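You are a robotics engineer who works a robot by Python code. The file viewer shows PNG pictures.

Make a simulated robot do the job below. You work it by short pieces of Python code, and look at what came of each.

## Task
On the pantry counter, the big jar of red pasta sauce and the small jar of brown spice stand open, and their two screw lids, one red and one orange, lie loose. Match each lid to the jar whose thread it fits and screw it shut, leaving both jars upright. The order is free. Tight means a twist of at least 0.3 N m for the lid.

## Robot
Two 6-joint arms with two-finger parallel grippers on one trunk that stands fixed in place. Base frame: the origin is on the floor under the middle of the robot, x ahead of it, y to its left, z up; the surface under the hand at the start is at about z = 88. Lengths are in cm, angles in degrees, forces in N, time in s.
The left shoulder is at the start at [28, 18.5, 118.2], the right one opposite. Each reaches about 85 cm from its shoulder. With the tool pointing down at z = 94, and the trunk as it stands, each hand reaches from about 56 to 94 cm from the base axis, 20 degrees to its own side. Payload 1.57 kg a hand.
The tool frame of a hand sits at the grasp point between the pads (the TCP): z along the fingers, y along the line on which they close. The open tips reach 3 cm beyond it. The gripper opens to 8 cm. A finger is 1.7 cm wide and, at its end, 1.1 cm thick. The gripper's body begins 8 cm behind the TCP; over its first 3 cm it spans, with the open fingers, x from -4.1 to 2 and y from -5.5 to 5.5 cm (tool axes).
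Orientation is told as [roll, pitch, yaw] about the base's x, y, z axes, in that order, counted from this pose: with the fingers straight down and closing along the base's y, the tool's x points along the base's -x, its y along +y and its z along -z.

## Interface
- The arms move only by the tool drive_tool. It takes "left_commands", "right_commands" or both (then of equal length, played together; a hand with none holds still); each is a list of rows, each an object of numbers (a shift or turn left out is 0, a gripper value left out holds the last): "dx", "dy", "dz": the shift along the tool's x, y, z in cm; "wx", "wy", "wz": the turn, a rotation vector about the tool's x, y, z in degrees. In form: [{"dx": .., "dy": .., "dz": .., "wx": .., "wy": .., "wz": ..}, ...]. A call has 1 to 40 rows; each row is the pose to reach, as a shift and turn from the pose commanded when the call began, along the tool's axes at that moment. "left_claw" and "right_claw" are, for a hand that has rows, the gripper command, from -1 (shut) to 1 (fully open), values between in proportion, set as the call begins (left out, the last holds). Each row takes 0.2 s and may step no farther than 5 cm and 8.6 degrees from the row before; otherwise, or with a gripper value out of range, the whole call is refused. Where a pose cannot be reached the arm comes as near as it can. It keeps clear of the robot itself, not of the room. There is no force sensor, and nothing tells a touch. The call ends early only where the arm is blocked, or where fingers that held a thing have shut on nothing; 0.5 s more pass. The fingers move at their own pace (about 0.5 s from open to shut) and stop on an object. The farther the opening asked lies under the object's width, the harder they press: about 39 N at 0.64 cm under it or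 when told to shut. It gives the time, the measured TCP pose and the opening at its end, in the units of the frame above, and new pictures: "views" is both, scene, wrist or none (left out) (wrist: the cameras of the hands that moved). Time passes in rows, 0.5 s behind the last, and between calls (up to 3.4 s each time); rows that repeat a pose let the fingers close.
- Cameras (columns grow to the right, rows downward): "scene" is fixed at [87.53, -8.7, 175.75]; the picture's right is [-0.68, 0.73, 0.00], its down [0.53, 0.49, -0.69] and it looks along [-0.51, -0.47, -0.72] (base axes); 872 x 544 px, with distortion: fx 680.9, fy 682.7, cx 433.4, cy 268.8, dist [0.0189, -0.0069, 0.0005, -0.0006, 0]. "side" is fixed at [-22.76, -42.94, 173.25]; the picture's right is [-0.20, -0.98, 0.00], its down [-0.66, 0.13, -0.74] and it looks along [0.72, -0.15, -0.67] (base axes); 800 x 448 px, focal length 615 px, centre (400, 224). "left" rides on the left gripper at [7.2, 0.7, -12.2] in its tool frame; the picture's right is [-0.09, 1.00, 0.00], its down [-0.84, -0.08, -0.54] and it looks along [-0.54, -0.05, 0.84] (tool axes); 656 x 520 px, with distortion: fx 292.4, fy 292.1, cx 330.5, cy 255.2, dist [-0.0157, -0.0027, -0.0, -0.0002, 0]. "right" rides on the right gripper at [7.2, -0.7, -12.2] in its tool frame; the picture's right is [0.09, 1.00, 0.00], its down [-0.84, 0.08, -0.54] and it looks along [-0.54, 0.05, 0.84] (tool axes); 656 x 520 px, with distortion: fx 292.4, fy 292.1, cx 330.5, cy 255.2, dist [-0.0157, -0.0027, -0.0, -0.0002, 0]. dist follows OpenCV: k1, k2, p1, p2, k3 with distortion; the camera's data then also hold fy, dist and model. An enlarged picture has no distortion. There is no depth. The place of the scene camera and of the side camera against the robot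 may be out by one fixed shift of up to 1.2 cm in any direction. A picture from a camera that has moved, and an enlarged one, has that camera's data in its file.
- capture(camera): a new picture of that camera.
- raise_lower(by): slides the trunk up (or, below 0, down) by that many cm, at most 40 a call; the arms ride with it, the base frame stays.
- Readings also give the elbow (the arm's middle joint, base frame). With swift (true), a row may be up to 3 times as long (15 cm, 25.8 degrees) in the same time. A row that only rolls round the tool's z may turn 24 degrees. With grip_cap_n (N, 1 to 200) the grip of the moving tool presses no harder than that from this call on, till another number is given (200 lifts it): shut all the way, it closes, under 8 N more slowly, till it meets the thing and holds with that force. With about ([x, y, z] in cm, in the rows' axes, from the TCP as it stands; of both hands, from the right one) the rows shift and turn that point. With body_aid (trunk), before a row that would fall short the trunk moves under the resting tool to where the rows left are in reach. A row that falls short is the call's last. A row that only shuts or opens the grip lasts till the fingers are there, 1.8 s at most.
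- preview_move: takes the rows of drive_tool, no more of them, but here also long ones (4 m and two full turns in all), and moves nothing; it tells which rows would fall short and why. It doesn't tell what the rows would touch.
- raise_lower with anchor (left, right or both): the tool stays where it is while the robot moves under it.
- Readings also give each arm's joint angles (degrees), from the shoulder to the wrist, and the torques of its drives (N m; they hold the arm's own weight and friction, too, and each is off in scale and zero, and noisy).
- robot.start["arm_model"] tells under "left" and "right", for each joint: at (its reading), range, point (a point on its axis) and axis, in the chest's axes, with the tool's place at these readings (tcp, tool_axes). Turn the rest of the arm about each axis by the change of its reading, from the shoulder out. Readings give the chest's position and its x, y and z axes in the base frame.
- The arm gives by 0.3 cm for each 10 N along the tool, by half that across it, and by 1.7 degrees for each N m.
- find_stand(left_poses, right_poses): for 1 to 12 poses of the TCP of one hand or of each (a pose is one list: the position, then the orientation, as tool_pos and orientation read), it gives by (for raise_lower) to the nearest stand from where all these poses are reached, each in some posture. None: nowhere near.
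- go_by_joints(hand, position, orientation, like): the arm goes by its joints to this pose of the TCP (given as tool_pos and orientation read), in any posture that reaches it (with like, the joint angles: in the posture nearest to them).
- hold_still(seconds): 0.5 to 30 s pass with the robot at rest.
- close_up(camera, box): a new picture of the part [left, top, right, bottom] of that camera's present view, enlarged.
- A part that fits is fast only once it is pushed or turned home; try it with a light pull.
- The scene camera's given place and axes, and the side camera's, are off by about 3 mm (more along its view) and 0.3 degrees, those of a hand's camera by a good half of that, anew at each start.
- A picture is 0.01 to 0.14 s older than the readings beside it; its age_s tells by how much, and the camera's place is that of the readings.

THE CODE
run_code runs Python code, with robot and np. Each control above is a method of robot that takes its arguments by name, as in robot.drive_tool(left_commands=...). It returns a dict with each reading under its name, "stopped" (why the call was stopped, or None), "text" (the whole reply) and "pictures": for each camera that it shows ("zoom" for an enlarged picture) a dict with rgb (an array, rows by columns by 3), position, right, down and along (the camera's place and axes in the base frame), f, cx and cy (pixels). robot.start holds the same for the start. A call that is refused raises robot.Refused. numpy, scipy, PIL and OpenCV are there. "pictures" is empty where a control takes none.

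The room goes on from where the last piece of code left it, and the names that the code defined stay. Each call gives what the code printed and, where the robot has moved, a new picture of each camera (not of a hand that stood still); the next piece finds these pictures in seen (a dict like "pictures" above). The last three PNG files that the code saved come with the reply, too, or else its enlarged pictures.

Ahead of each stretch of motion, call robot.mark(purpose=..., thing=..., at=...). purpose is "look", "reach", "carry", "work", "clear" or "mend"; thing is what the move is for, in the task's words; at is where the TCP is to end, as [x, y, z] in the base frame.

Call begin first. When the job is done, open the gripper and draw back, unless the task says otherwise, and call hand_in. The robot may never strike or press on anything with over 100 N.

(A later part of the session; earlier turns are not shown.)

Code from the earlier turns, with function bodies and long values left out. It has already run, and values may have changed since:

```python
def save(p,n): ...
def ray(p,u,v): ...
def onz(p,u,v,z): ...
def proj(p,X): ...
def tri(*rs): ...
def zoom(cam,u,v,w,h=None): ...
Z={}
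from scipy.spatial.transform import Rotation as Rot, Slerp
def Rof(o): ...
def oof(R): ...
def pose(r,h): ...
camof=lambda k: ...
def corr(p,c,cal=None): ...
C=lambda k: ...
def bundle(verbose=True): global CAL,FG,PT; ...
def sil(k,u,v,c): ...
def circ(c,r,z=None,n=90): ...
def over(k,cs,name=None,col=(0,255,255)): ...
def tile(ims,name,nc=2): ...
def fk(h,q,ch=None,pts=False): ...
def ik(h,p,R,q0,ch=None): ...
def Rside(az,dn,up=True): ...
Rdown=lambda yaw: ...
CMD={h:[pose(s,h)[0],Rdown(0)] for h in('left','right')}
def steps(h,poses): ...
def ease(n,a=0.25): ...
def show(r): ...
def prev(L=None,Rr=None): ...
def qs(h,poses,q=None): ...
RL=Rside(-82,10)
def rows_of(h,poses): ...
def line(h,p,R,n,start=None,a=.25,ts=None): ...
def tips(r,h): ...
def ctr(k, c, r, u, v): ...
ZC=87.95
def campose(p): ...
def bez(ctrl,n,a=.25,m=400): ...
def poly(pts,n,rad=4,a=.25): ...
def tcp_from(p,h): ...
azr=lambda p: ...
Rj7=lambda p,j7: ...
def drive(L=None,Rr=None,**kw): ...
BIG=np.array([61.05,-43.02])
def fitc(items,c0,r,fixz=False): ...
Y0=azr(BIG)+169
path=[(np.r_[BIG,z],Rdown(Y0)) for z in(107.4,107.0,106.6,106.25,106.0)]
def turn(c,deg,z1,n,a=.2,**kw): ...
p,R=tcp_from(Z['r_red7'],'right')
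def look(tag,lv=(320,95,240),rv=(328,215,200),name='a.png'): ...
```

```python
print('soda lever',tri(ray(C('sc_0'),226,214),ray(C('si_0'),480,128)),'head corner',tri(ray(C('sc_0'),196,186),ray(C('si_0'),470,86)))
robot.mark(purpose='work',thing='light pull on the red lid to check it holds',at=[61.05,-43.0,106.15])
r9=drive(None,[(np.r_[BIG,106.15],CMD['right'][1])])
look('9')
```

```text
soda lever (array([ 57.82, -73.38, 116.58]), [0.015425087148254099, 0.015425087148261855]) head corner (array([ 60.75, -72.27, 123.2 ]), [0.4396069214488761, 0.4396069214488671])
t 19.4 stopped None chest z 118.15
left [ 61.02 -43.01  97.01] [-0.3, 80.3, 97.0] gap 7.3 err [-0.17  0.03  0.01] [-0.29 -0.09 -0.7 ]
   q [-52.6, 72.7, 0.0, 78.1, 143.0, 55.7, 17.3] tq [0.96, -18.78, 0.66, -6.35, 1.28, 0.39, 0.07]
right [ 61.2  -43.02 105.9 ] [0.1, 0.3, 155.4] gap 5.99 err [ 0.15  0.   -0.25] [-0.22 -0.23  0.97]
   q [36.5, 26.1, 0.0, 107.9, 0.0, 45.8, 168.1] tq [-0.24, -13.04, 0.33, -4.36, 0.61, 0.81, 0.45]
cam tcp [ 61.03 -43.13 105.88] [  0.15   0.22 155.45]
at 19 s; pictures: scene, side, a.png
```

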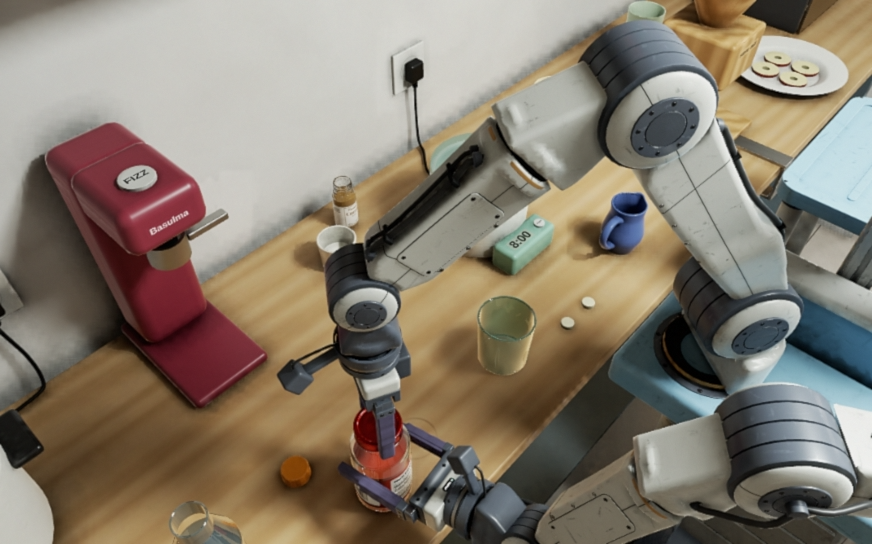

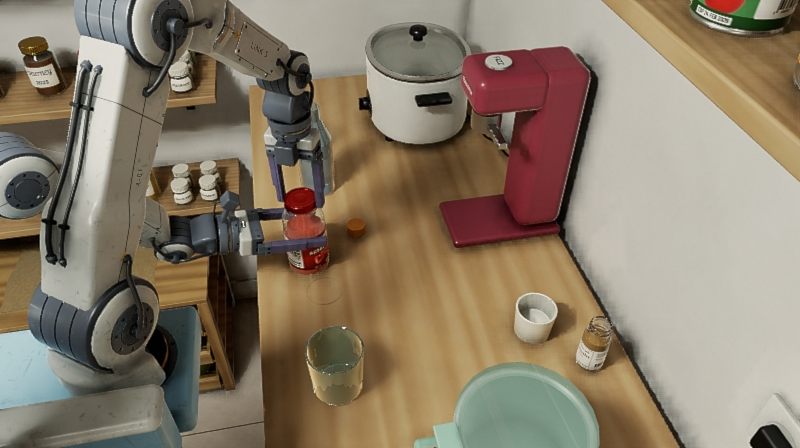

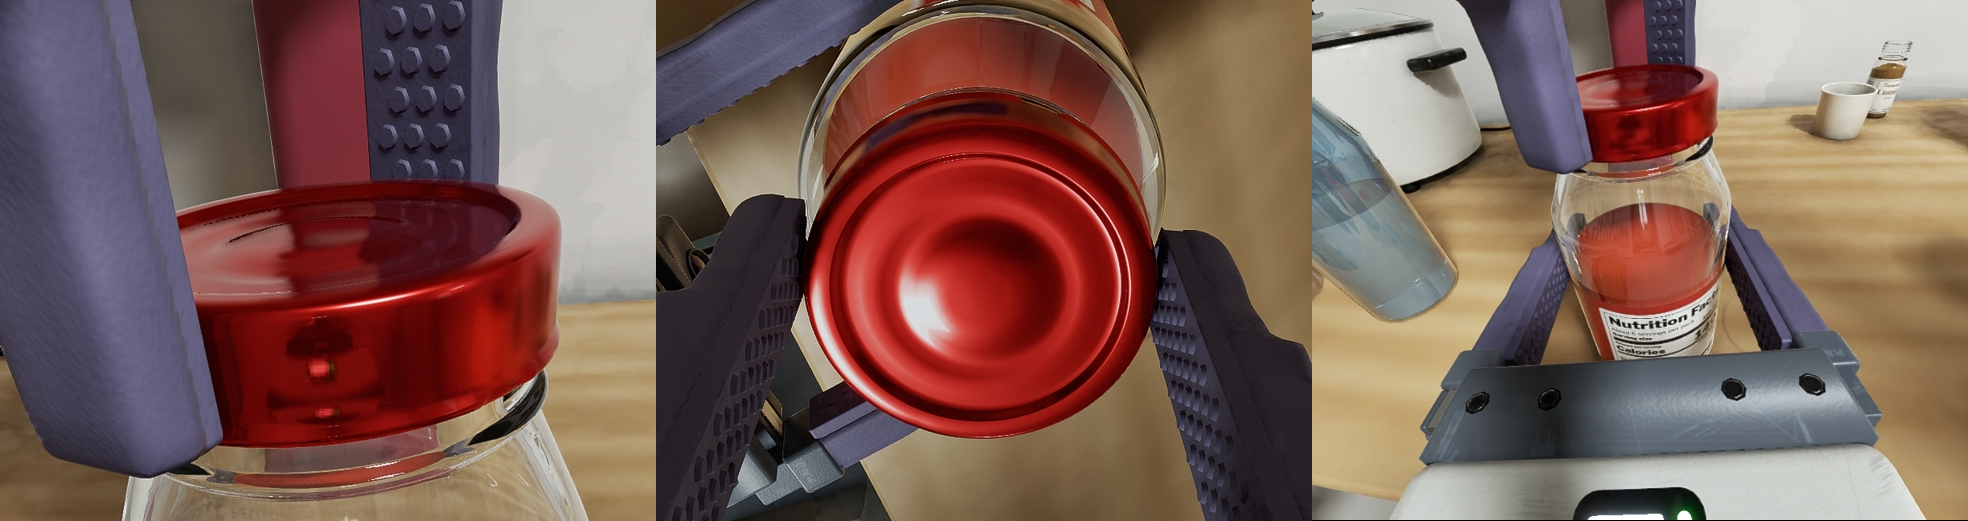

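```python
robot.mark(purpose='clear',thing='the closed big jar of pasta sauce',at=[61.05,-43.0,110.5])
r10=drive([tuple(CMD['left'])],[tuple(CMD['right'])],left_claw=1,right_claw=1)
look('10')
def Rt(p,j7,tilt):
    az=np.radians(azr(p));ax=np.array([np.sin(az),-np.cos(az),0])
    return Rot.from_rotvec(ax*np.radians(tilt)).as_matrix()@Rj7(p,j7)
SP=PT['sp'][:2].copy();TILT=19
gS=np.r_[SP,94.3];RS=Rt(gS,0,TILT);print(RS[:,2],RS[:,0])
preS=gS-8.5*RS[:,2]
n=21;p0=CMD['right'][0]
ps=poly([p0,np.r_[p0[:2],112.5],preS-7*RS[:,2],preS],n,rad=[3.5,6])
ts=ease(n,.15)
Rp=[(p,Rt(p,169*(1-t),TILT*np.clip((t-.3)/.6,0,1))) for p,t in zip(ps,ts)]
SPOT=np.array([48.5,-50.]);RL2=Rside(-88,10);gL2=np.r_[SPOT,92.6];preL2=gL2-11*RL2[:,2]
l0=CMD['left'][0]
pl=poly([l0,l0-10*RL[:,2],preL2+[0,1.5,1.0],preL2],n,rad=[2,1.5])
pl=poly([l0,l0-10.5*RL[:,2],preL2],n,rad=[2.5])
Lp=[(p,Rside(-82-6*np.clip((t-.45)/.55,0,1),10)) for p,t in zip(pl,ease(n))]
print(steps('right',Rp),steps('left',Lp));print(np.c_[ps,pl]);print(qs('right',Rp)[::4],qs('left',Lp)[::4])
print('left tip clearance',[round(min(np.linalg.norm((p+R@[0,b,3])[:2]-BIG) for b in(-5,-4,4,5))-3.8,1) for p,R in Lp])
prev(Lp,Rp)
```

```text
t 19.9 stopped None chest z 118.18
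left [ 61.08 -43.07  96.96] [-0.1, 80.2, 98.0] gap 7.99 err [-0.11 -0.03 -0.04] [-0.2  -0.04  0.1 ]
   q [-52.9, 72.7, 0.0, 78.3, 144.6, 55.5, 16.6] tq [-0.3, -19.24, 0.06, -5.55, 0.29, 0.77, -0.02]
right [ 61.05 -42.91 106.08] [0.1, 0.2, 154.6] gap 7.97 err [ 0.    0.11 -0.07] [-0.18 -0.14  0.17]
   q [36.5, 25.7, 0.0, 108.0, -0.1, 46.1, 169.0] tq [-0.42, -10.37, 0.22, -4.75, 0.12, 0.14, -0.03]
cam tcp [ 60.97 -42.95 106.17] [  0.15   0.19 154.5 ]
[ 0.01 -0.33 -0.95] [-0.02  0.95 -0.33]
(np.float64(3.8192204176218247), np.float64(8.962161072059661)) (np.float64(1.46223204510921), np.float64(0.692117550123605))
[[ 61.05 -43.02 106.51  61.17 -42.9   97.02]
 [ 61.05 -43.02 107.6   61.11 -42.5   97.1 ]
 [ 61.04 -43.03 109.42  61.02 -41.82  97.22]
 [ 60.4  -43.79 111.68  60.88 -40.87  97.39]
 [ 58.36 -46.2  112.2   60.71 -39.64  97.6 ]
 [ 55.9  -49.11 111.93  60.51 -38.22  97.86]
 [ 53.44 -52.02 111.66  60.31 -36.79  98.11]
 [ 50.99 -54.93 111.39  60.11 -35.37  98.37]
 [ 48.53 -57.84 111.11  59.66 -34.    98.54]
 [ 46.07 -60.75 110.84  58.38 -33.64  98.29]
 [ 43.61 -63.65 110.57  57.12 -34.24  97.85]
 [ 41.15 -66.56 110.3   55.9  -34.91  97.4 ]
 [ 38.69 -69.47 110.03  54.68 -35.58  96.94]
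 [ 36.23 -72.38 109.75  53.46 -36.25  96.49]
 [ 33.77 -75.29 109.48  52.24 -36.91  96.04]
 [ 31.38 -78.21 108.95  51.03 -37.58  95.59]
 [ 29.82 -80.56 107.36  49.98 -38.16  95.2 ]
 [ 29.18 -81.99 105.36  49.17 -38.6   94.9 ]
 [ 29.04 -82.73 103.71  48.59 -38.92  94.68]
 [ 29.04 -83.09 102.68  48.24 -39.11  94.55]
 [ 29.04 -83.21 102.34  48.12 -39.17  94.51]]
[[ 36.6   25.61   0.   107.39   0.    47.01 167.47   0.  ]
 [ 42.4   20.42   0.   102.92  -0.    56.67 136.52   0.  ]
 [ 62.47  24.14   0.    99.44  -0.    52.76  98.67   0.  ]
 [ 78.18  33.12   0.    87.2   -0.    48.92  60.81   0.  ]
 [ 88.34  48.79   0.    64.78   0.    48.58  22.96   0.  ]
 [ 89.1   57.28   0.    58.25   0.    45.48  -0.03   0.  ]] [[-52.7   72.45   0.    78.61 144.16  55.42  16.72   0.  ]
 [-50.72  68.69   0.    87.84 143.96  60.36  13.77   0.  ]
 [-46.94  63.41   0.   101.84 142.42  68.09   9.08   0.  ]
 [-52.64  65.12   0.   103.99 146.84  70.8    6.03   0.  ]
 [-58.96  68.01   0.   102.11 150.8   71.32   4.88   0.  ]
 [-61.46  69.23   0.   100.96 152.3   71.27   4.62   0.  ]]
left tip clearance [np.float64(1.0), np.float64(0.8), np.float64(0.4), np.float64(0.1), np.float64(0.1), np.float64(0.5), np.float64(1.3), np.float64(2.3), np.float64(3.5), np.float64(3.4), np.float64(2.6), np.float64(1.9), np.float64(1.3), np.float64(1.1), np.float64(1.2), np.float64(1.8), np.float64(2.5), np.float64(3.2), np.float64(3.7), np.float64(4.0), np.float64(4.1)]
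every row is in reach
at 20 s; pictures: scene, right, left, side, a.png
```

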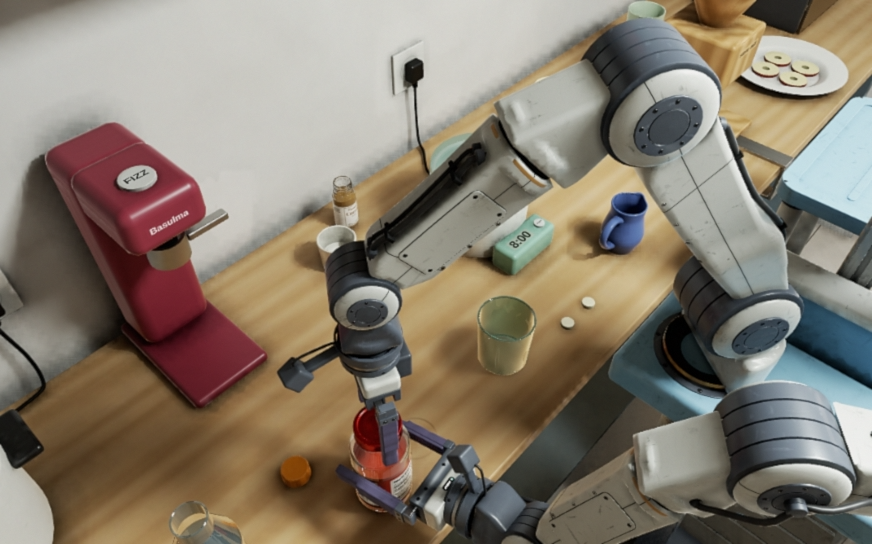

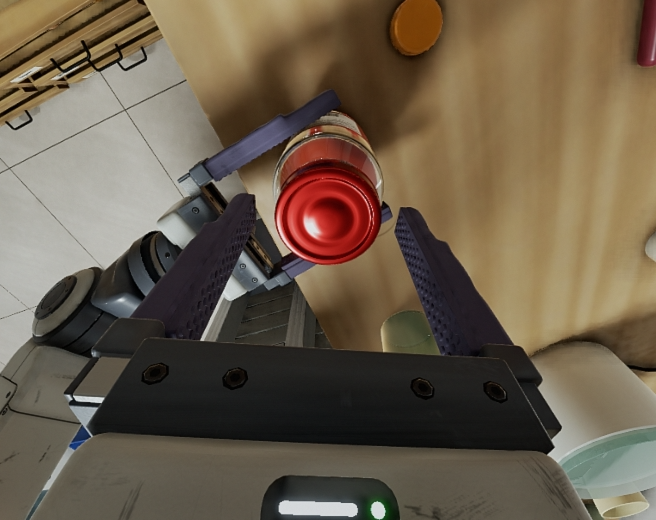

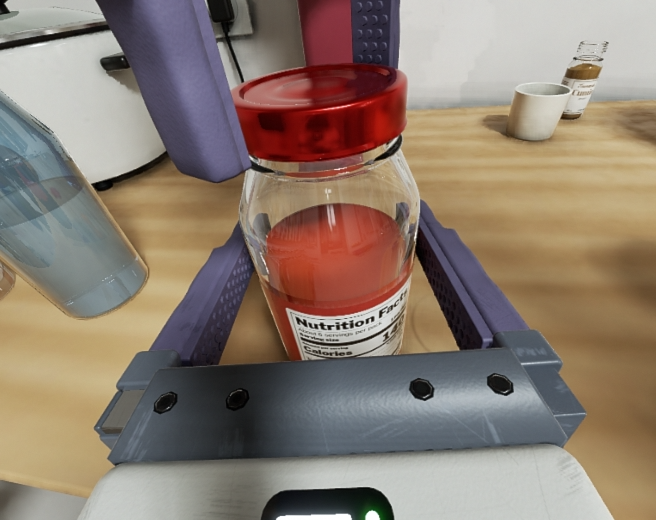

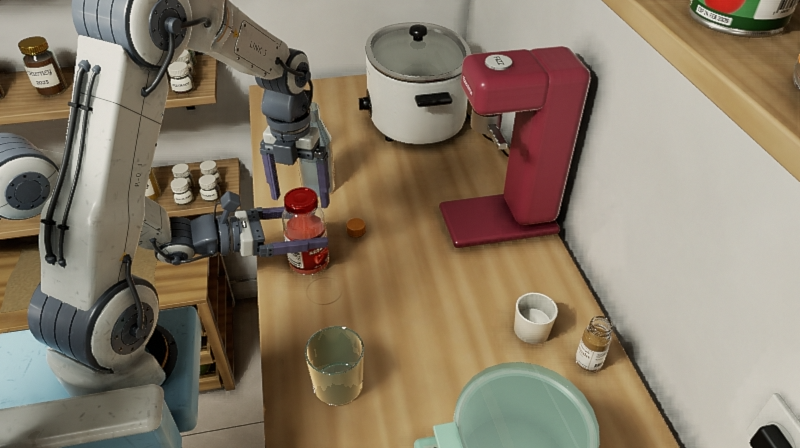

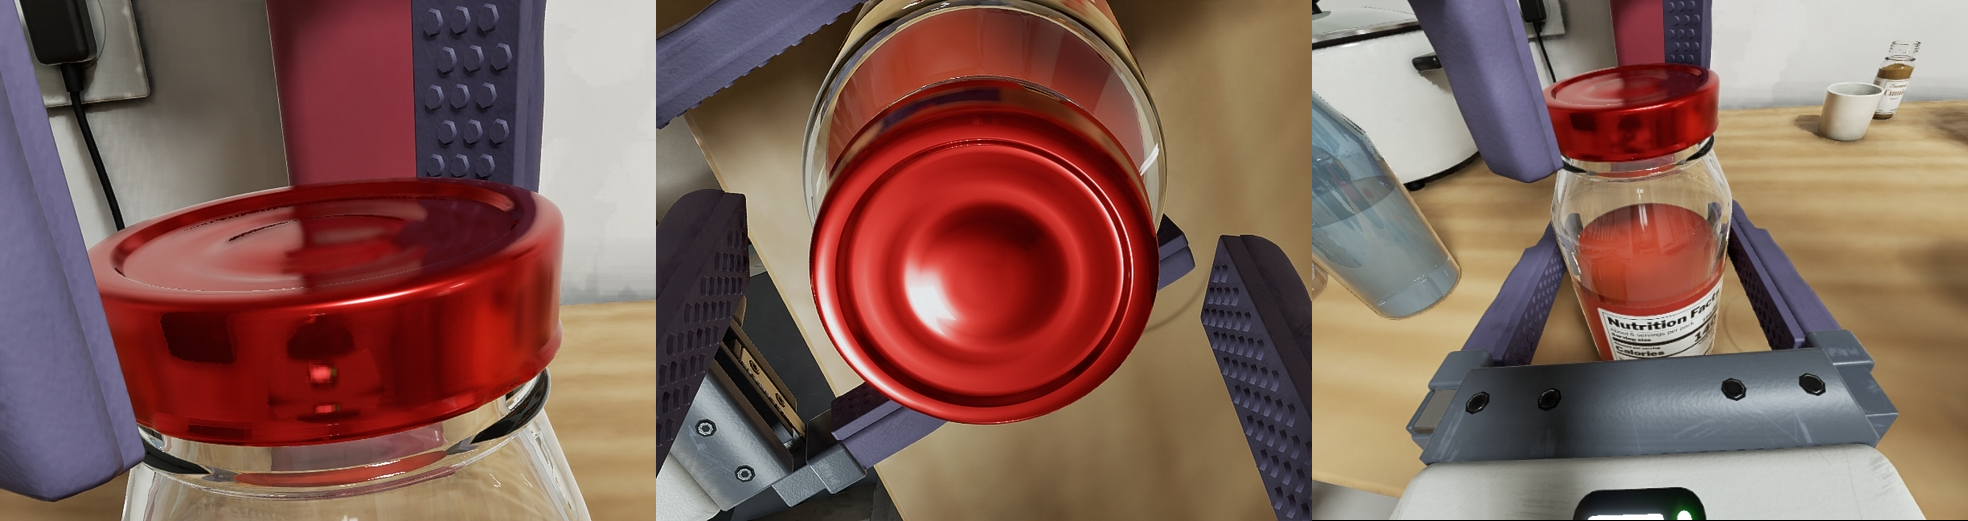

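```python
n=23
ps=poly([p0,np.r_[p0[:2],112.5],preS-7*RS[:,2],preS],n,rad=[3.5,6]);ts=ease(n,.15)
Rp=[(p,Rt(p,169*(1-t),TILT*np.clip((t-.3)/.6,0,1))) for p,t in zip(ps,ts)]
preL2=gL2-13.5*RL2[:,2]
pl=poly([l0,l0-10.5*RL[:,2],preL2],n,rad=[2.5])
Lp=[(p,Rside(-82-6*np.clip((t-.45)/.55,0,1),10)) for p,t in zip(pl,ease(n))]
print(steps('right',Rp),[float(round(min(np.linalg.norm((p+R@[0,b,3])[:2]-BIG) for b in(-5,-4,4,5))-3.8,1)) for p,R in Lp])
robot.mark(purpose='reach',thing='the small jar of brown spice',at=[float(v) for v in gS])
r11=drive(Lp,Rp)
Z['r_sp11']=zoom('right',328,230,200);Z['si_sp11']=zoom('side',590,325,150);Z['sc_sp11']=zoom('scene',344,185,145)
cs=[circ(PT['sp'],1.7),circ(PT['sp'],2.1,ZC+.2),tips(r11,'right')]
over('r_sp11',cs,'a.png');tile([over('si_sp11',cs),over('sc_sp11',cs)],'b.png')
print(tcp_from(Z['r_sp11'],'right')[0])
```

```text
(np.float64(3.4875524816306824), np.float64(8.281490843072374)) [1.0, 0.8, 0.6, 0.3, 0.1, 0.2, 0.7, 1.4, 2.4, 3.4, 3.7, 3.3, 2.8, 2.5, 2.3, 2.3, 2.7, 3.2, 3.7, 4.2, 4.6, 4.8, 4.9]
t 25.0 stopped None chest z 118.18
left [ 47.92 -36.72  94.83] [-0.7, 80.2, 91.3] gap 7.99 err [-0.12 -0.01 -0.11] [-0.2  -0.13 -0.01]
   q [-59.9, 67.5, 0.0, 106.6, 151.3, 75.0, 2.7] tq [-1.02, -16.13, 0.3, -3.1, 0.02, 0.97, 0.0]
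right [ 29.06 -83.16 102.08] [0.1, -19.0, -89.2] gap 7.97 err [ 0.02  0.05 -0.26] [ 0.   -0.09 -0.09]
   q [89.1, 57.3, 0.0, 58.6, 0.0, 45.1, 0.1] tq [-0.65, -16.47, 0.03, -5.98, -0.03, -0.22, -0.02]
[ 29.12 -83.38 102.11]
at 25 s; pictures: scene, right, left, side, a.png, b.png
```

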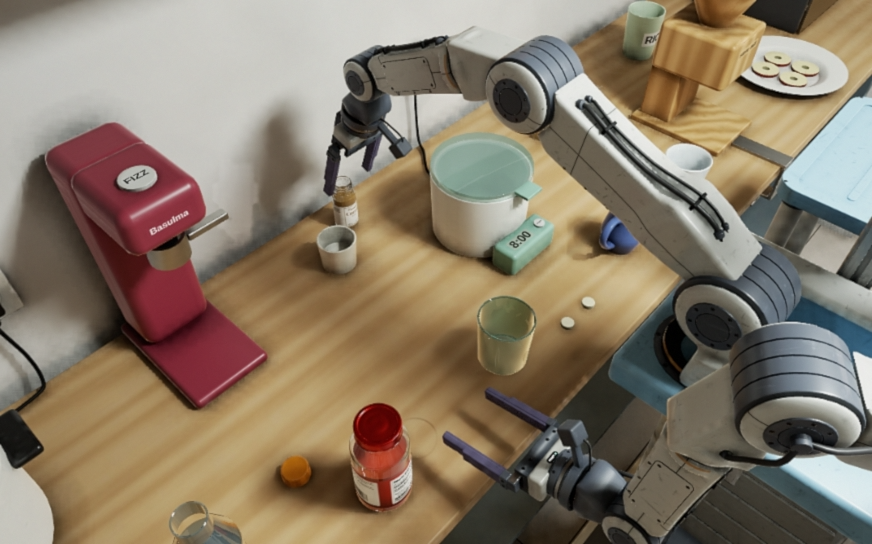

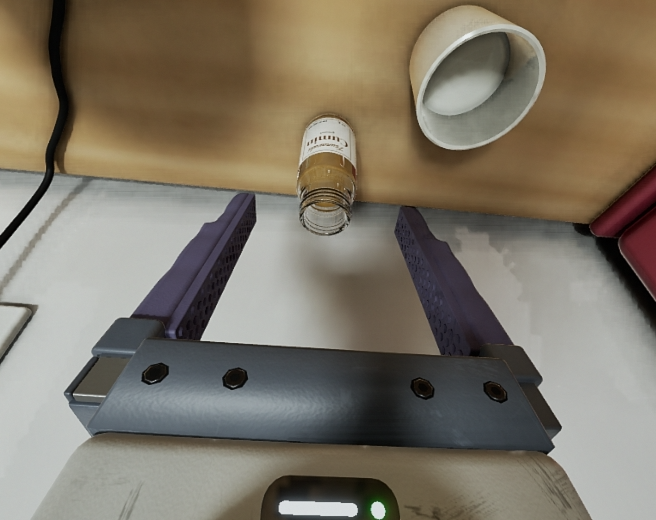

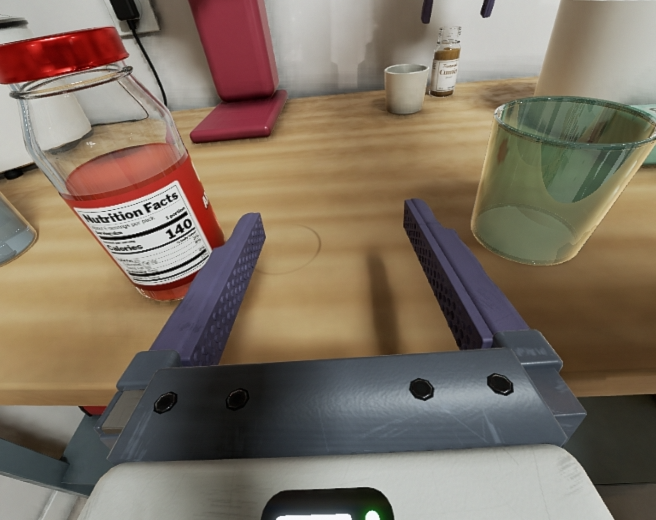

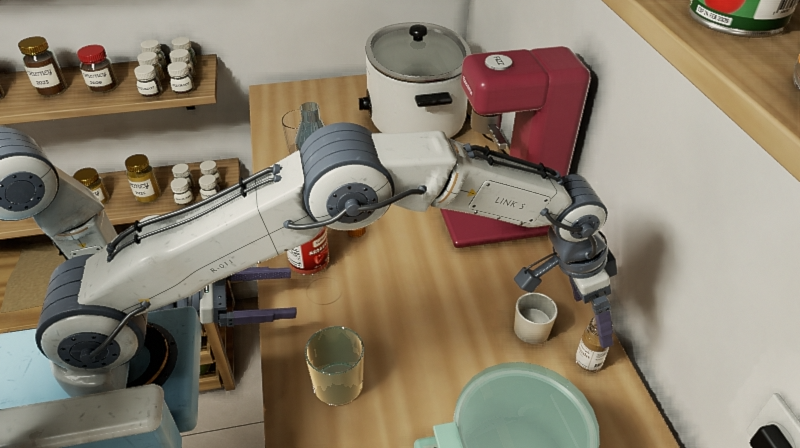

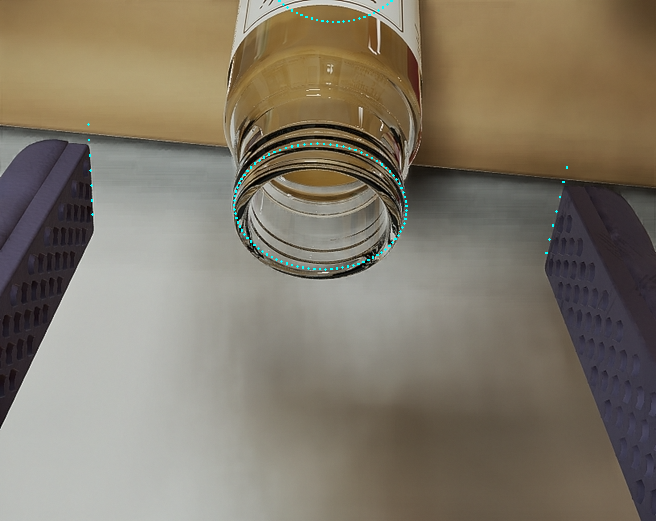

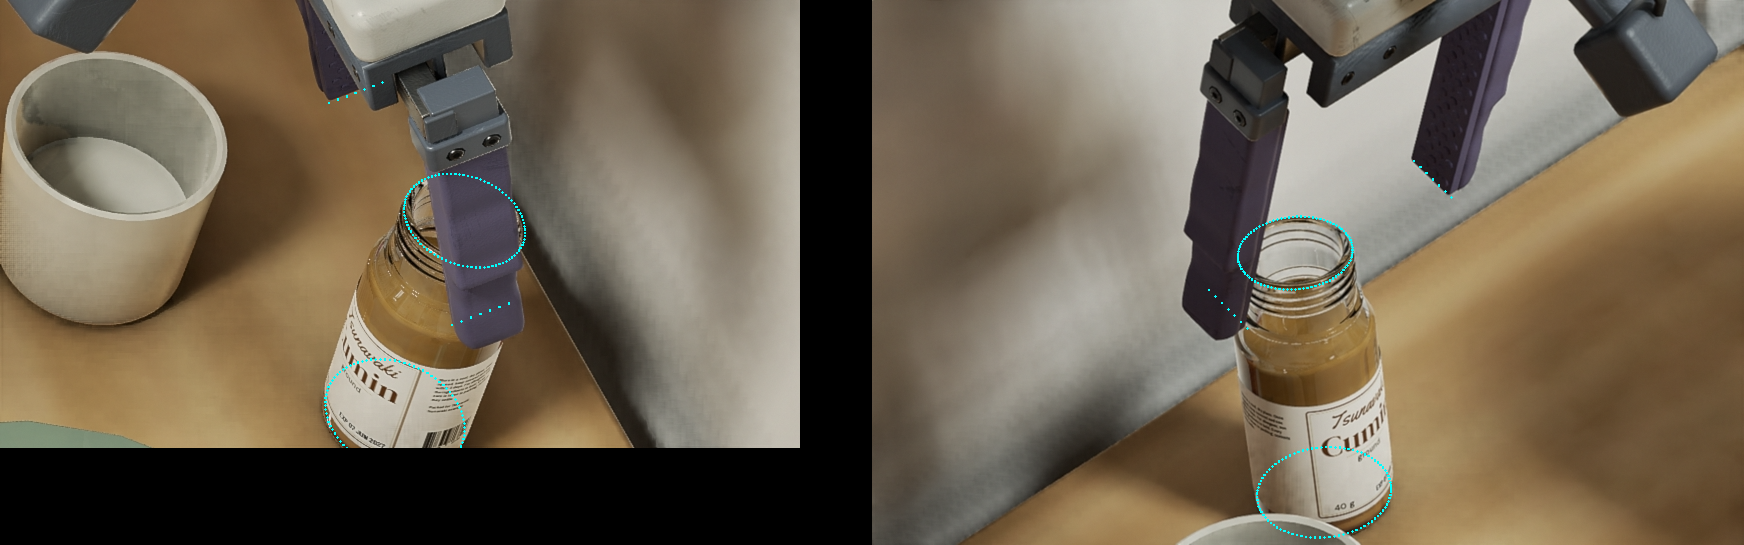

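```python
gSc=gS+[0,0,0.2]
r12=drive(None,line('right',gSc,RS,7,a=.35),right_claw=0.7)
r13=drive(None,[tuple(CMD['right'])],right_claw=-1,grip_cap_n=20)
Z['si_sp13']=zoom('side',590,335,150);Z['sc_sp13']=zoom('scene',344,195,145)
tile([over('si_sp13',[]),over('sc_sp13',[])],'b.png')
n=22
gP=np.r_[SPOT,gSc[2]+0.6]
ps=poly([gSc,gSc+[0,0.8,9.5],gP+[0,0,6],gP],n,rad=[3.5,4])
Rp=[(p,Rt(p,0,TILT)) for p in ps];print(np.c_[ps,qs('right',Rp)],steps('right',Rp));prev(None,Rp)
```

```text
t 26.8 stopped None chest z 118.17
left [ 47.92 -36.74  94.81] [-0.7, 80.1, 91.3] gap 7.99 err [-0.12 -0.03 -0.13] [-0.1  -0.12 -0.01]
   q [-59.9, 67.6, 0.0, 106.5, 151.3, 75.0, 2.8] tq [-0.28, -15.84, 0.55, -3.04, 0.04, 0.83, 0.04]
right [ 29.09 -85.94  94.4 ] [0.0, -19.0, -89.2] gap 6.78 err [ 0.    0.04 -0.1 ] [ 0.    0.   -0.12]
   q [89.0, 71.8, 0.0, 43.7, 0.0, 45.4, 0.2] tq [-0.28, -17.6, 0.15, -5.58, 0.06, -0.32, -0.06]
t 28.1 stopped None chest z 118.18
left [ 47.92 -36.73  94.81] [-0.6, 80.1, 91.3] gap 7.99 err [-0.12 -0.02 -0.13] [-0.1  -0.11 -0.11]
   q [-59.9, 67.6, 0.0, 106.5, 151.3, 75.0, 2.8] tq [0.12, -16.58, 0.43, -3.4, -0.01, 0.86, 0.01]
right [ 29.1  -85.98  94.35] [0.0, -18.9, -89.2] gap 4.24 err [ 0.01 -0.   -0.15] [ 0.1   0.   -0.12]
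   q [89.0, 72.1, 0.0, 43.3, -0.1, 45.7, 0.2] tq [-0.3, -17.97, 0.14, -6.08, 0.13, -0.41, -0.1]
[[ 29.09 -85.95  94.79  89.09  71.39   0.    43.93  -0.    45.69  -0.01   0.  ]
 [ 29.09 -85.88  95.66  89.09  70.24   0.    44.61  -0.    46.16  -0.01   0.  ]
 [ 29.09 -85.76  97.12  89.08  68.43   0.    45.51  -0.    47.07  -0.01   0.  ]
 [ 29.09 -85.58  99.15  89.08  66.08   0.    46.36  -0.    48.57  -0.01   0.  ]
 [ 29.15 -85.24 101.75  89.02  63.03   0.    47.53  -0.    50.45  -0.01   0.  ]
 [ 30.19 -83.18 103.71  88.07  56.25   0.    57.56  -0.    47.2   -0.01   0.  ]
 [ 31.74 -80.37 103.6   86.55  50.55   0.    69.37  -0.    41.1   -0.01   0.  ]
 [ 33.28 -77.57 103.37  84.9   45.96   0.    79.12   0.    35.93  -0.02   0.  ]
 [ 34.83 -74.77 103.14  83.09  42.     0.    87.57   0.    31.44  -0.02   0.  ]
 [ 36.38 -71.96 102.91  81.11  38.49   0.    95.1    0.    27.42  -0.02   0.  ]
 [ 37.93 -69.16 102.68  78.93  35.34   0.   101.91   0.01  23.76  -0.02   0.  ]
 [ 39.47 -66.36 102.45  76.53  32.5    0.   108.13   0.01  20.38  -0.03   0.  ]
 [ 41.02 -63.55 102.22  73.9   29.94   0.   113.83   0.01  17.25  -0.03   0.  ]
 [ 42.57 -60.75 101.99  70.99  27.63   0.   119.05   0.02  14.33  -0.04   0.  ]
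 [ 44.11 -57.95 101.76  67.8   25.57   0.   123.83   0.03  11.62  -0.05   0.  ]
 [ 45.66 -55.14 101.52  64.29  23.77   0.   128.15   0.04   9.1   -0.06   0.  ]
 [ 47.2  -52.36 101.17  60.46  22.45   0.   132.04   0.07   6.53  -0.09   0.  ]
 [ 48.2  -50.54  99.66  57.78  23.98   0.   134.62   0.2    2.41  -0.23   0.  ]
 [ 48.49 -50.02  97.73  57.    27.28   0.   135.45  -0.3   -1.71   0.28   0.  ]
 [ 48.5  -50.    96.27  56.96  30.02   0.   135.48  -0.12  -4.5    0.1    0.  ]
 [ 48.5  -50.    95.39  56.96  31.7    0.   135.42  -0.09  -6.11   0.07   0.  ]
 [ 48.5  -50.    95.1   56.96  32.27   0.   135.38  -0.08  -6.64   0.06   0.  ]] (np.float64(3.21025978118867), np.float64(3.8247768925746053))
every row is in reach
at 28 s; pictures: scene, right, side, b.png
```

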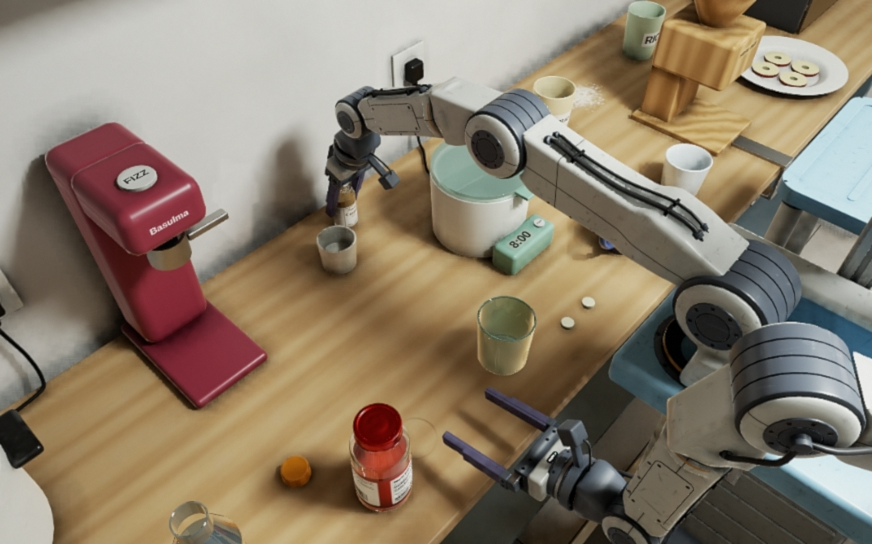

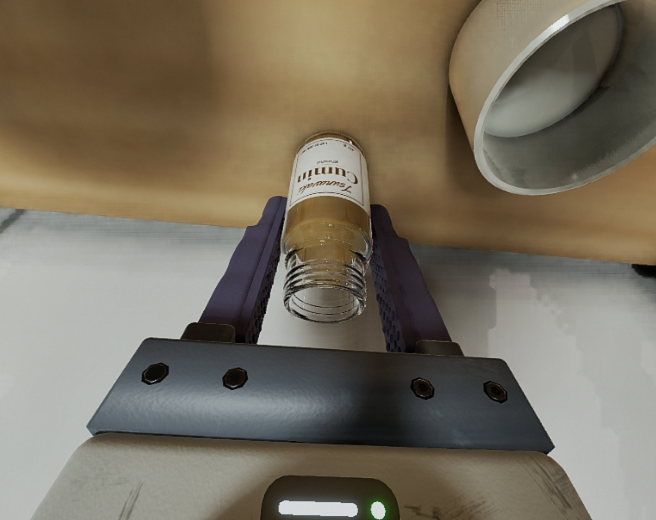

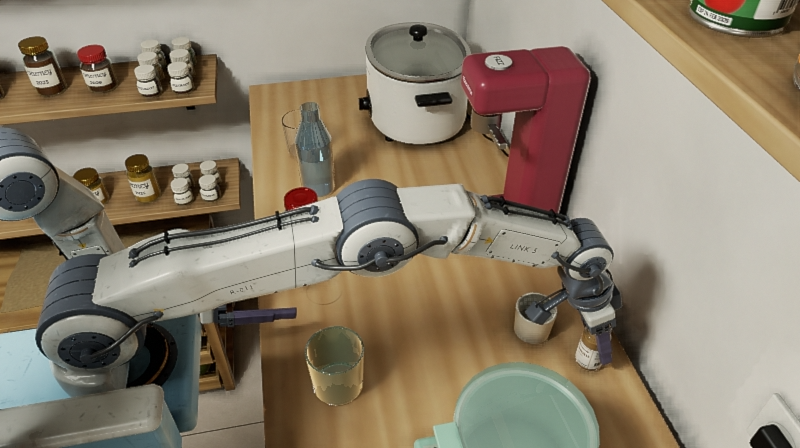

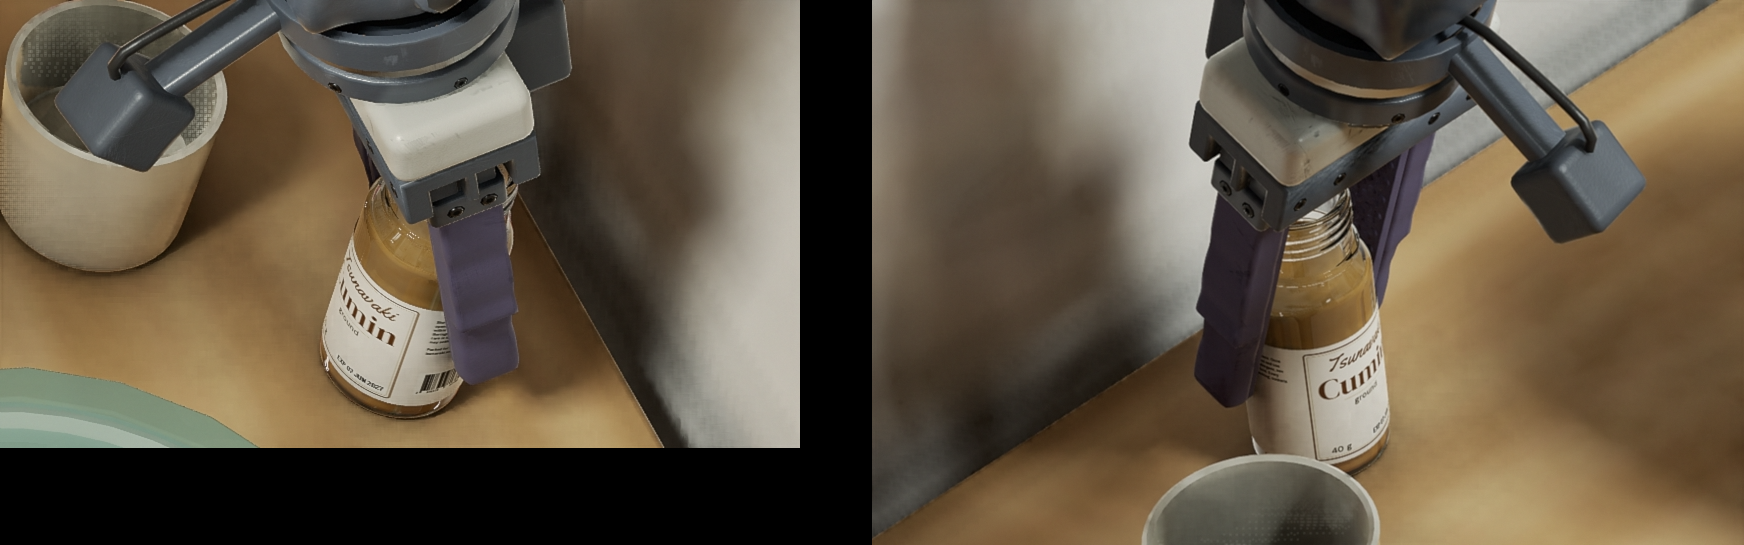

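```python
n=21
gP=np.r_[SPOT,gSc[2]-0.05]
ps=poly([gSc,gSc+[0,0.8,9.5],gP+[0,0,6.5],gP],n,rad=[3.5,4],a=.28)
Rp=[(p,Rt(p,0,TILT)) for p in ps];print(steps('right',Rp))
OR=PT['or'][:2].copy()
def to_orange(p0,n=22):
    ps=poly([p0,p0-10.5*Rt(p0,0,TILT)[:,2]*[0,0,1],np.r_[58,-55.5,106],np.r_[OR,104],np.r_[OR,96.5]],n,rad=[2.5,5,4])
    return [(p,Rt(p,-150*t,TILT*(1-np.clip(t/.45,0,1)))) for p,t in zip(ps,ease(n,.15))]
prev(None,Rp+to_orange(gP,19))
robot.mark(purpose='carry',thing='the small jar of brown spice, to where the left hand can hold it',at=[float(v) for v in gP])
r14=drive(None,Rp)
look('14',lv=(330,160,200),rv=(328,225,260))
```

```text
(np.float64(3.5461789931319347), np.float64(3.9586742186026753))
every row is in reach
t 32.7 stopped None chest z 118.17
left [ 47.93 -36.73  94.81] [-0.6, 80.1, 91.3] gap 7.99 err [-0.11 -0.02 -0.13] [-0.1  -0.11 -0.11]
   q [-59.9, 67.6, 0.0, 106.5, 151.3, 75.0, 2.8] tq [-0.36, -16.04, 0.56, -3.36, -0.04, 0.89, 0.09]
right [ 48.5  -50.08  94.47] [0.5, -19.2, -57.0] gap 4.24 err [ 0.   -0.08  0.02] [ 0.09 -0.51  0.11]
   q [57.2, 33.5, 0.0, 135.4, -3.7, -8.1, 3.5] tq [-0.38, -10.16, 0.01, -2.34, 0.13, -0.48, -0.08]
cam tcp [ 48.67 -50.04  94.36] [  0.47 -19.24 -57.1 ]
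at 33 s; pictures: scene, right, side, a.png
```

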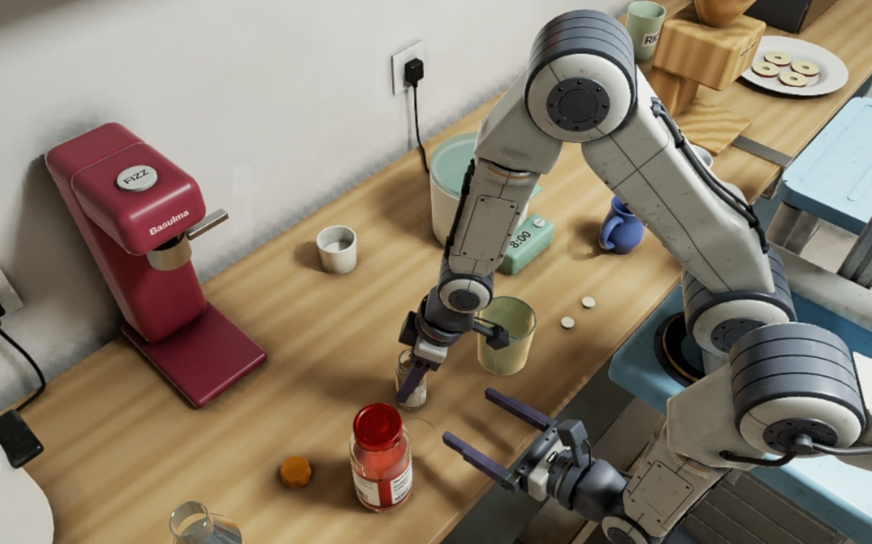

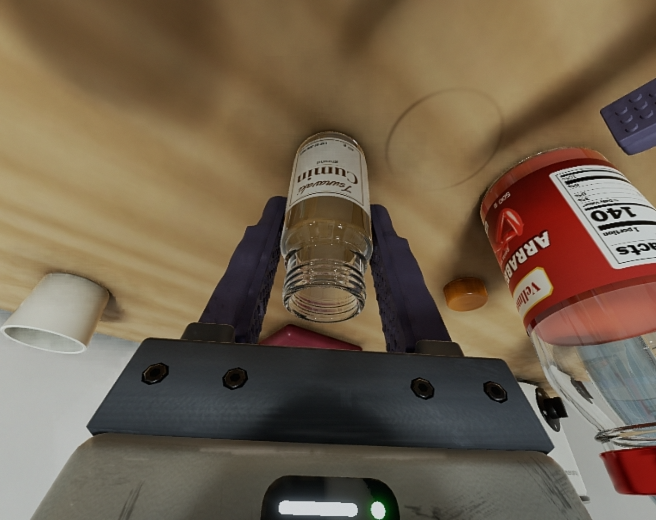

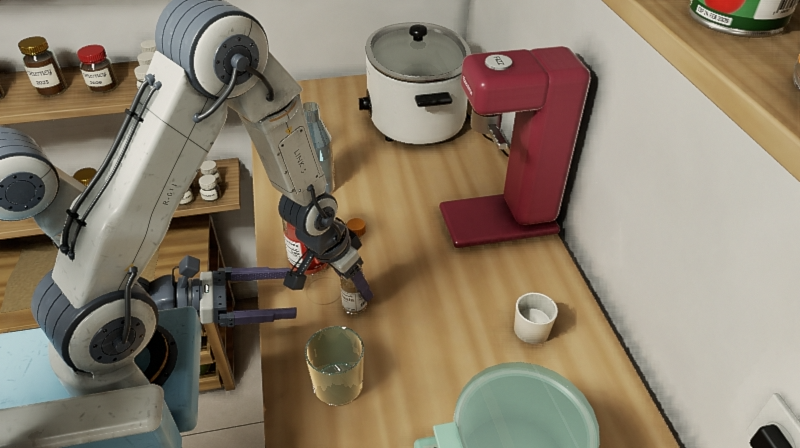

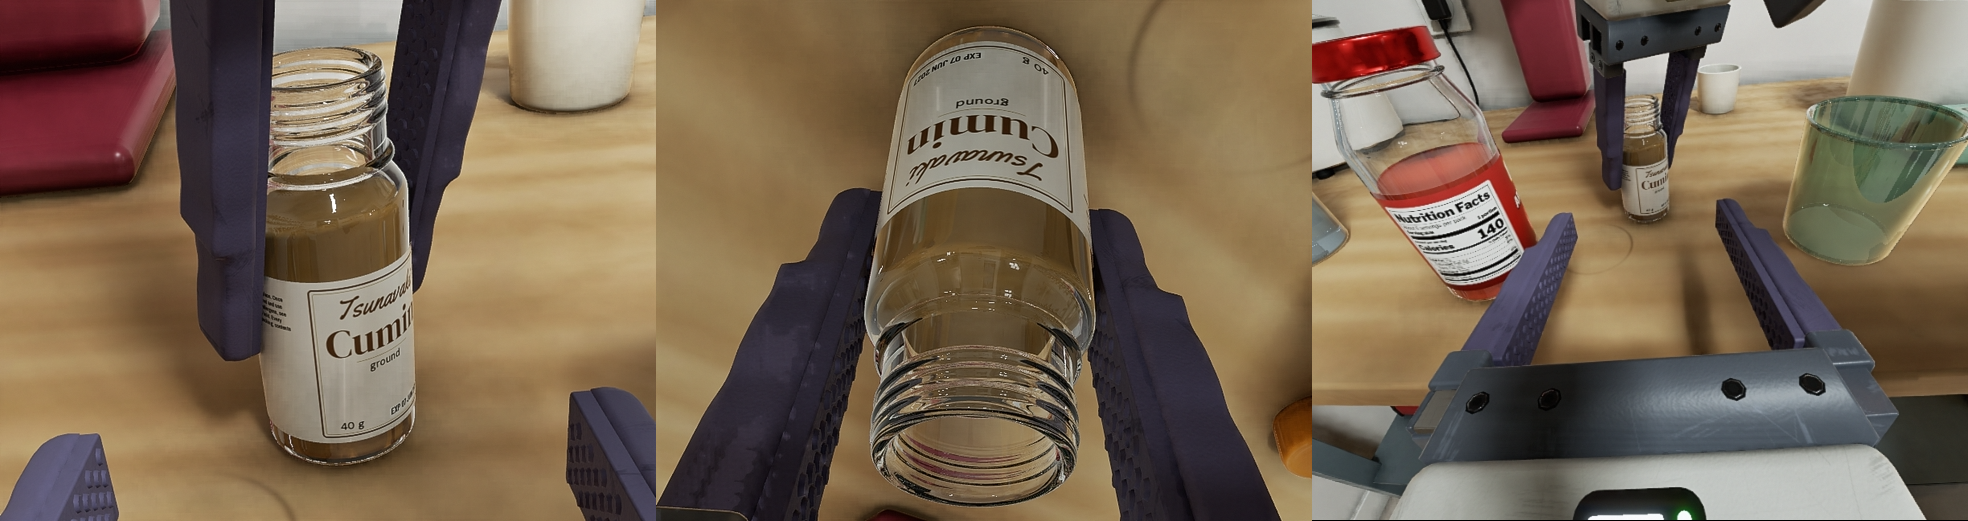

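```python
robot.mark(purpose='clear',thing='the small jar of brown spice',at=[48.5,-50.0,104.0])
r15=drive(None,[tuple(CMD['right'])],right_claw=0.6)
Z['l_15']=zoom('left',330,160,200);Z['r_15']=zoom('right',328,225,260);Z['sc_15']=zoom('scene',410,380,145);Z['si_15']=zoom('side',352,290,133)
cs=[circ(SPOT,1.7,97.78),circ(SPOT,2.18,91),circ(SPOT,2.0,ZC)]
tile([over('l_15',cs),over('r_15',cs)],'a.png');tile([over('sc_15',cs),over('si_15',cs)],'b.png')
```

```text
t 33.6 stopped None chest z 118.18
left [ 47.92 -36.73  94.8 ] [-0.6, 80.1, 91.3] gap 7.99 err [-0.12 -0.02 -0.14] [-0.1  -0.11 -0.11]
   q [-59.9, 67.6, 0.0, 106.5, 151.3, 75.0, 2.8] tq [-0.16, -16.76, 0.16, -3.04, 0.02, 0.87, 0.07]
right [ 48.46 -50.04  94.43] [0.5, -19.2, -57.0] gap 6.42 err [-0.04 -0.04 -0.02] [ 0.09 -0.51  0.11]
   q [57.2, 33.6, 0.0, 135.4, -3.7, -8.2, 3.4] tq [-0.09, -10.47, 0.0, -1.68, 0.07, -0.38, -0.09]
at 34 s; pictures: scene, right, side, a.png, b.png
```

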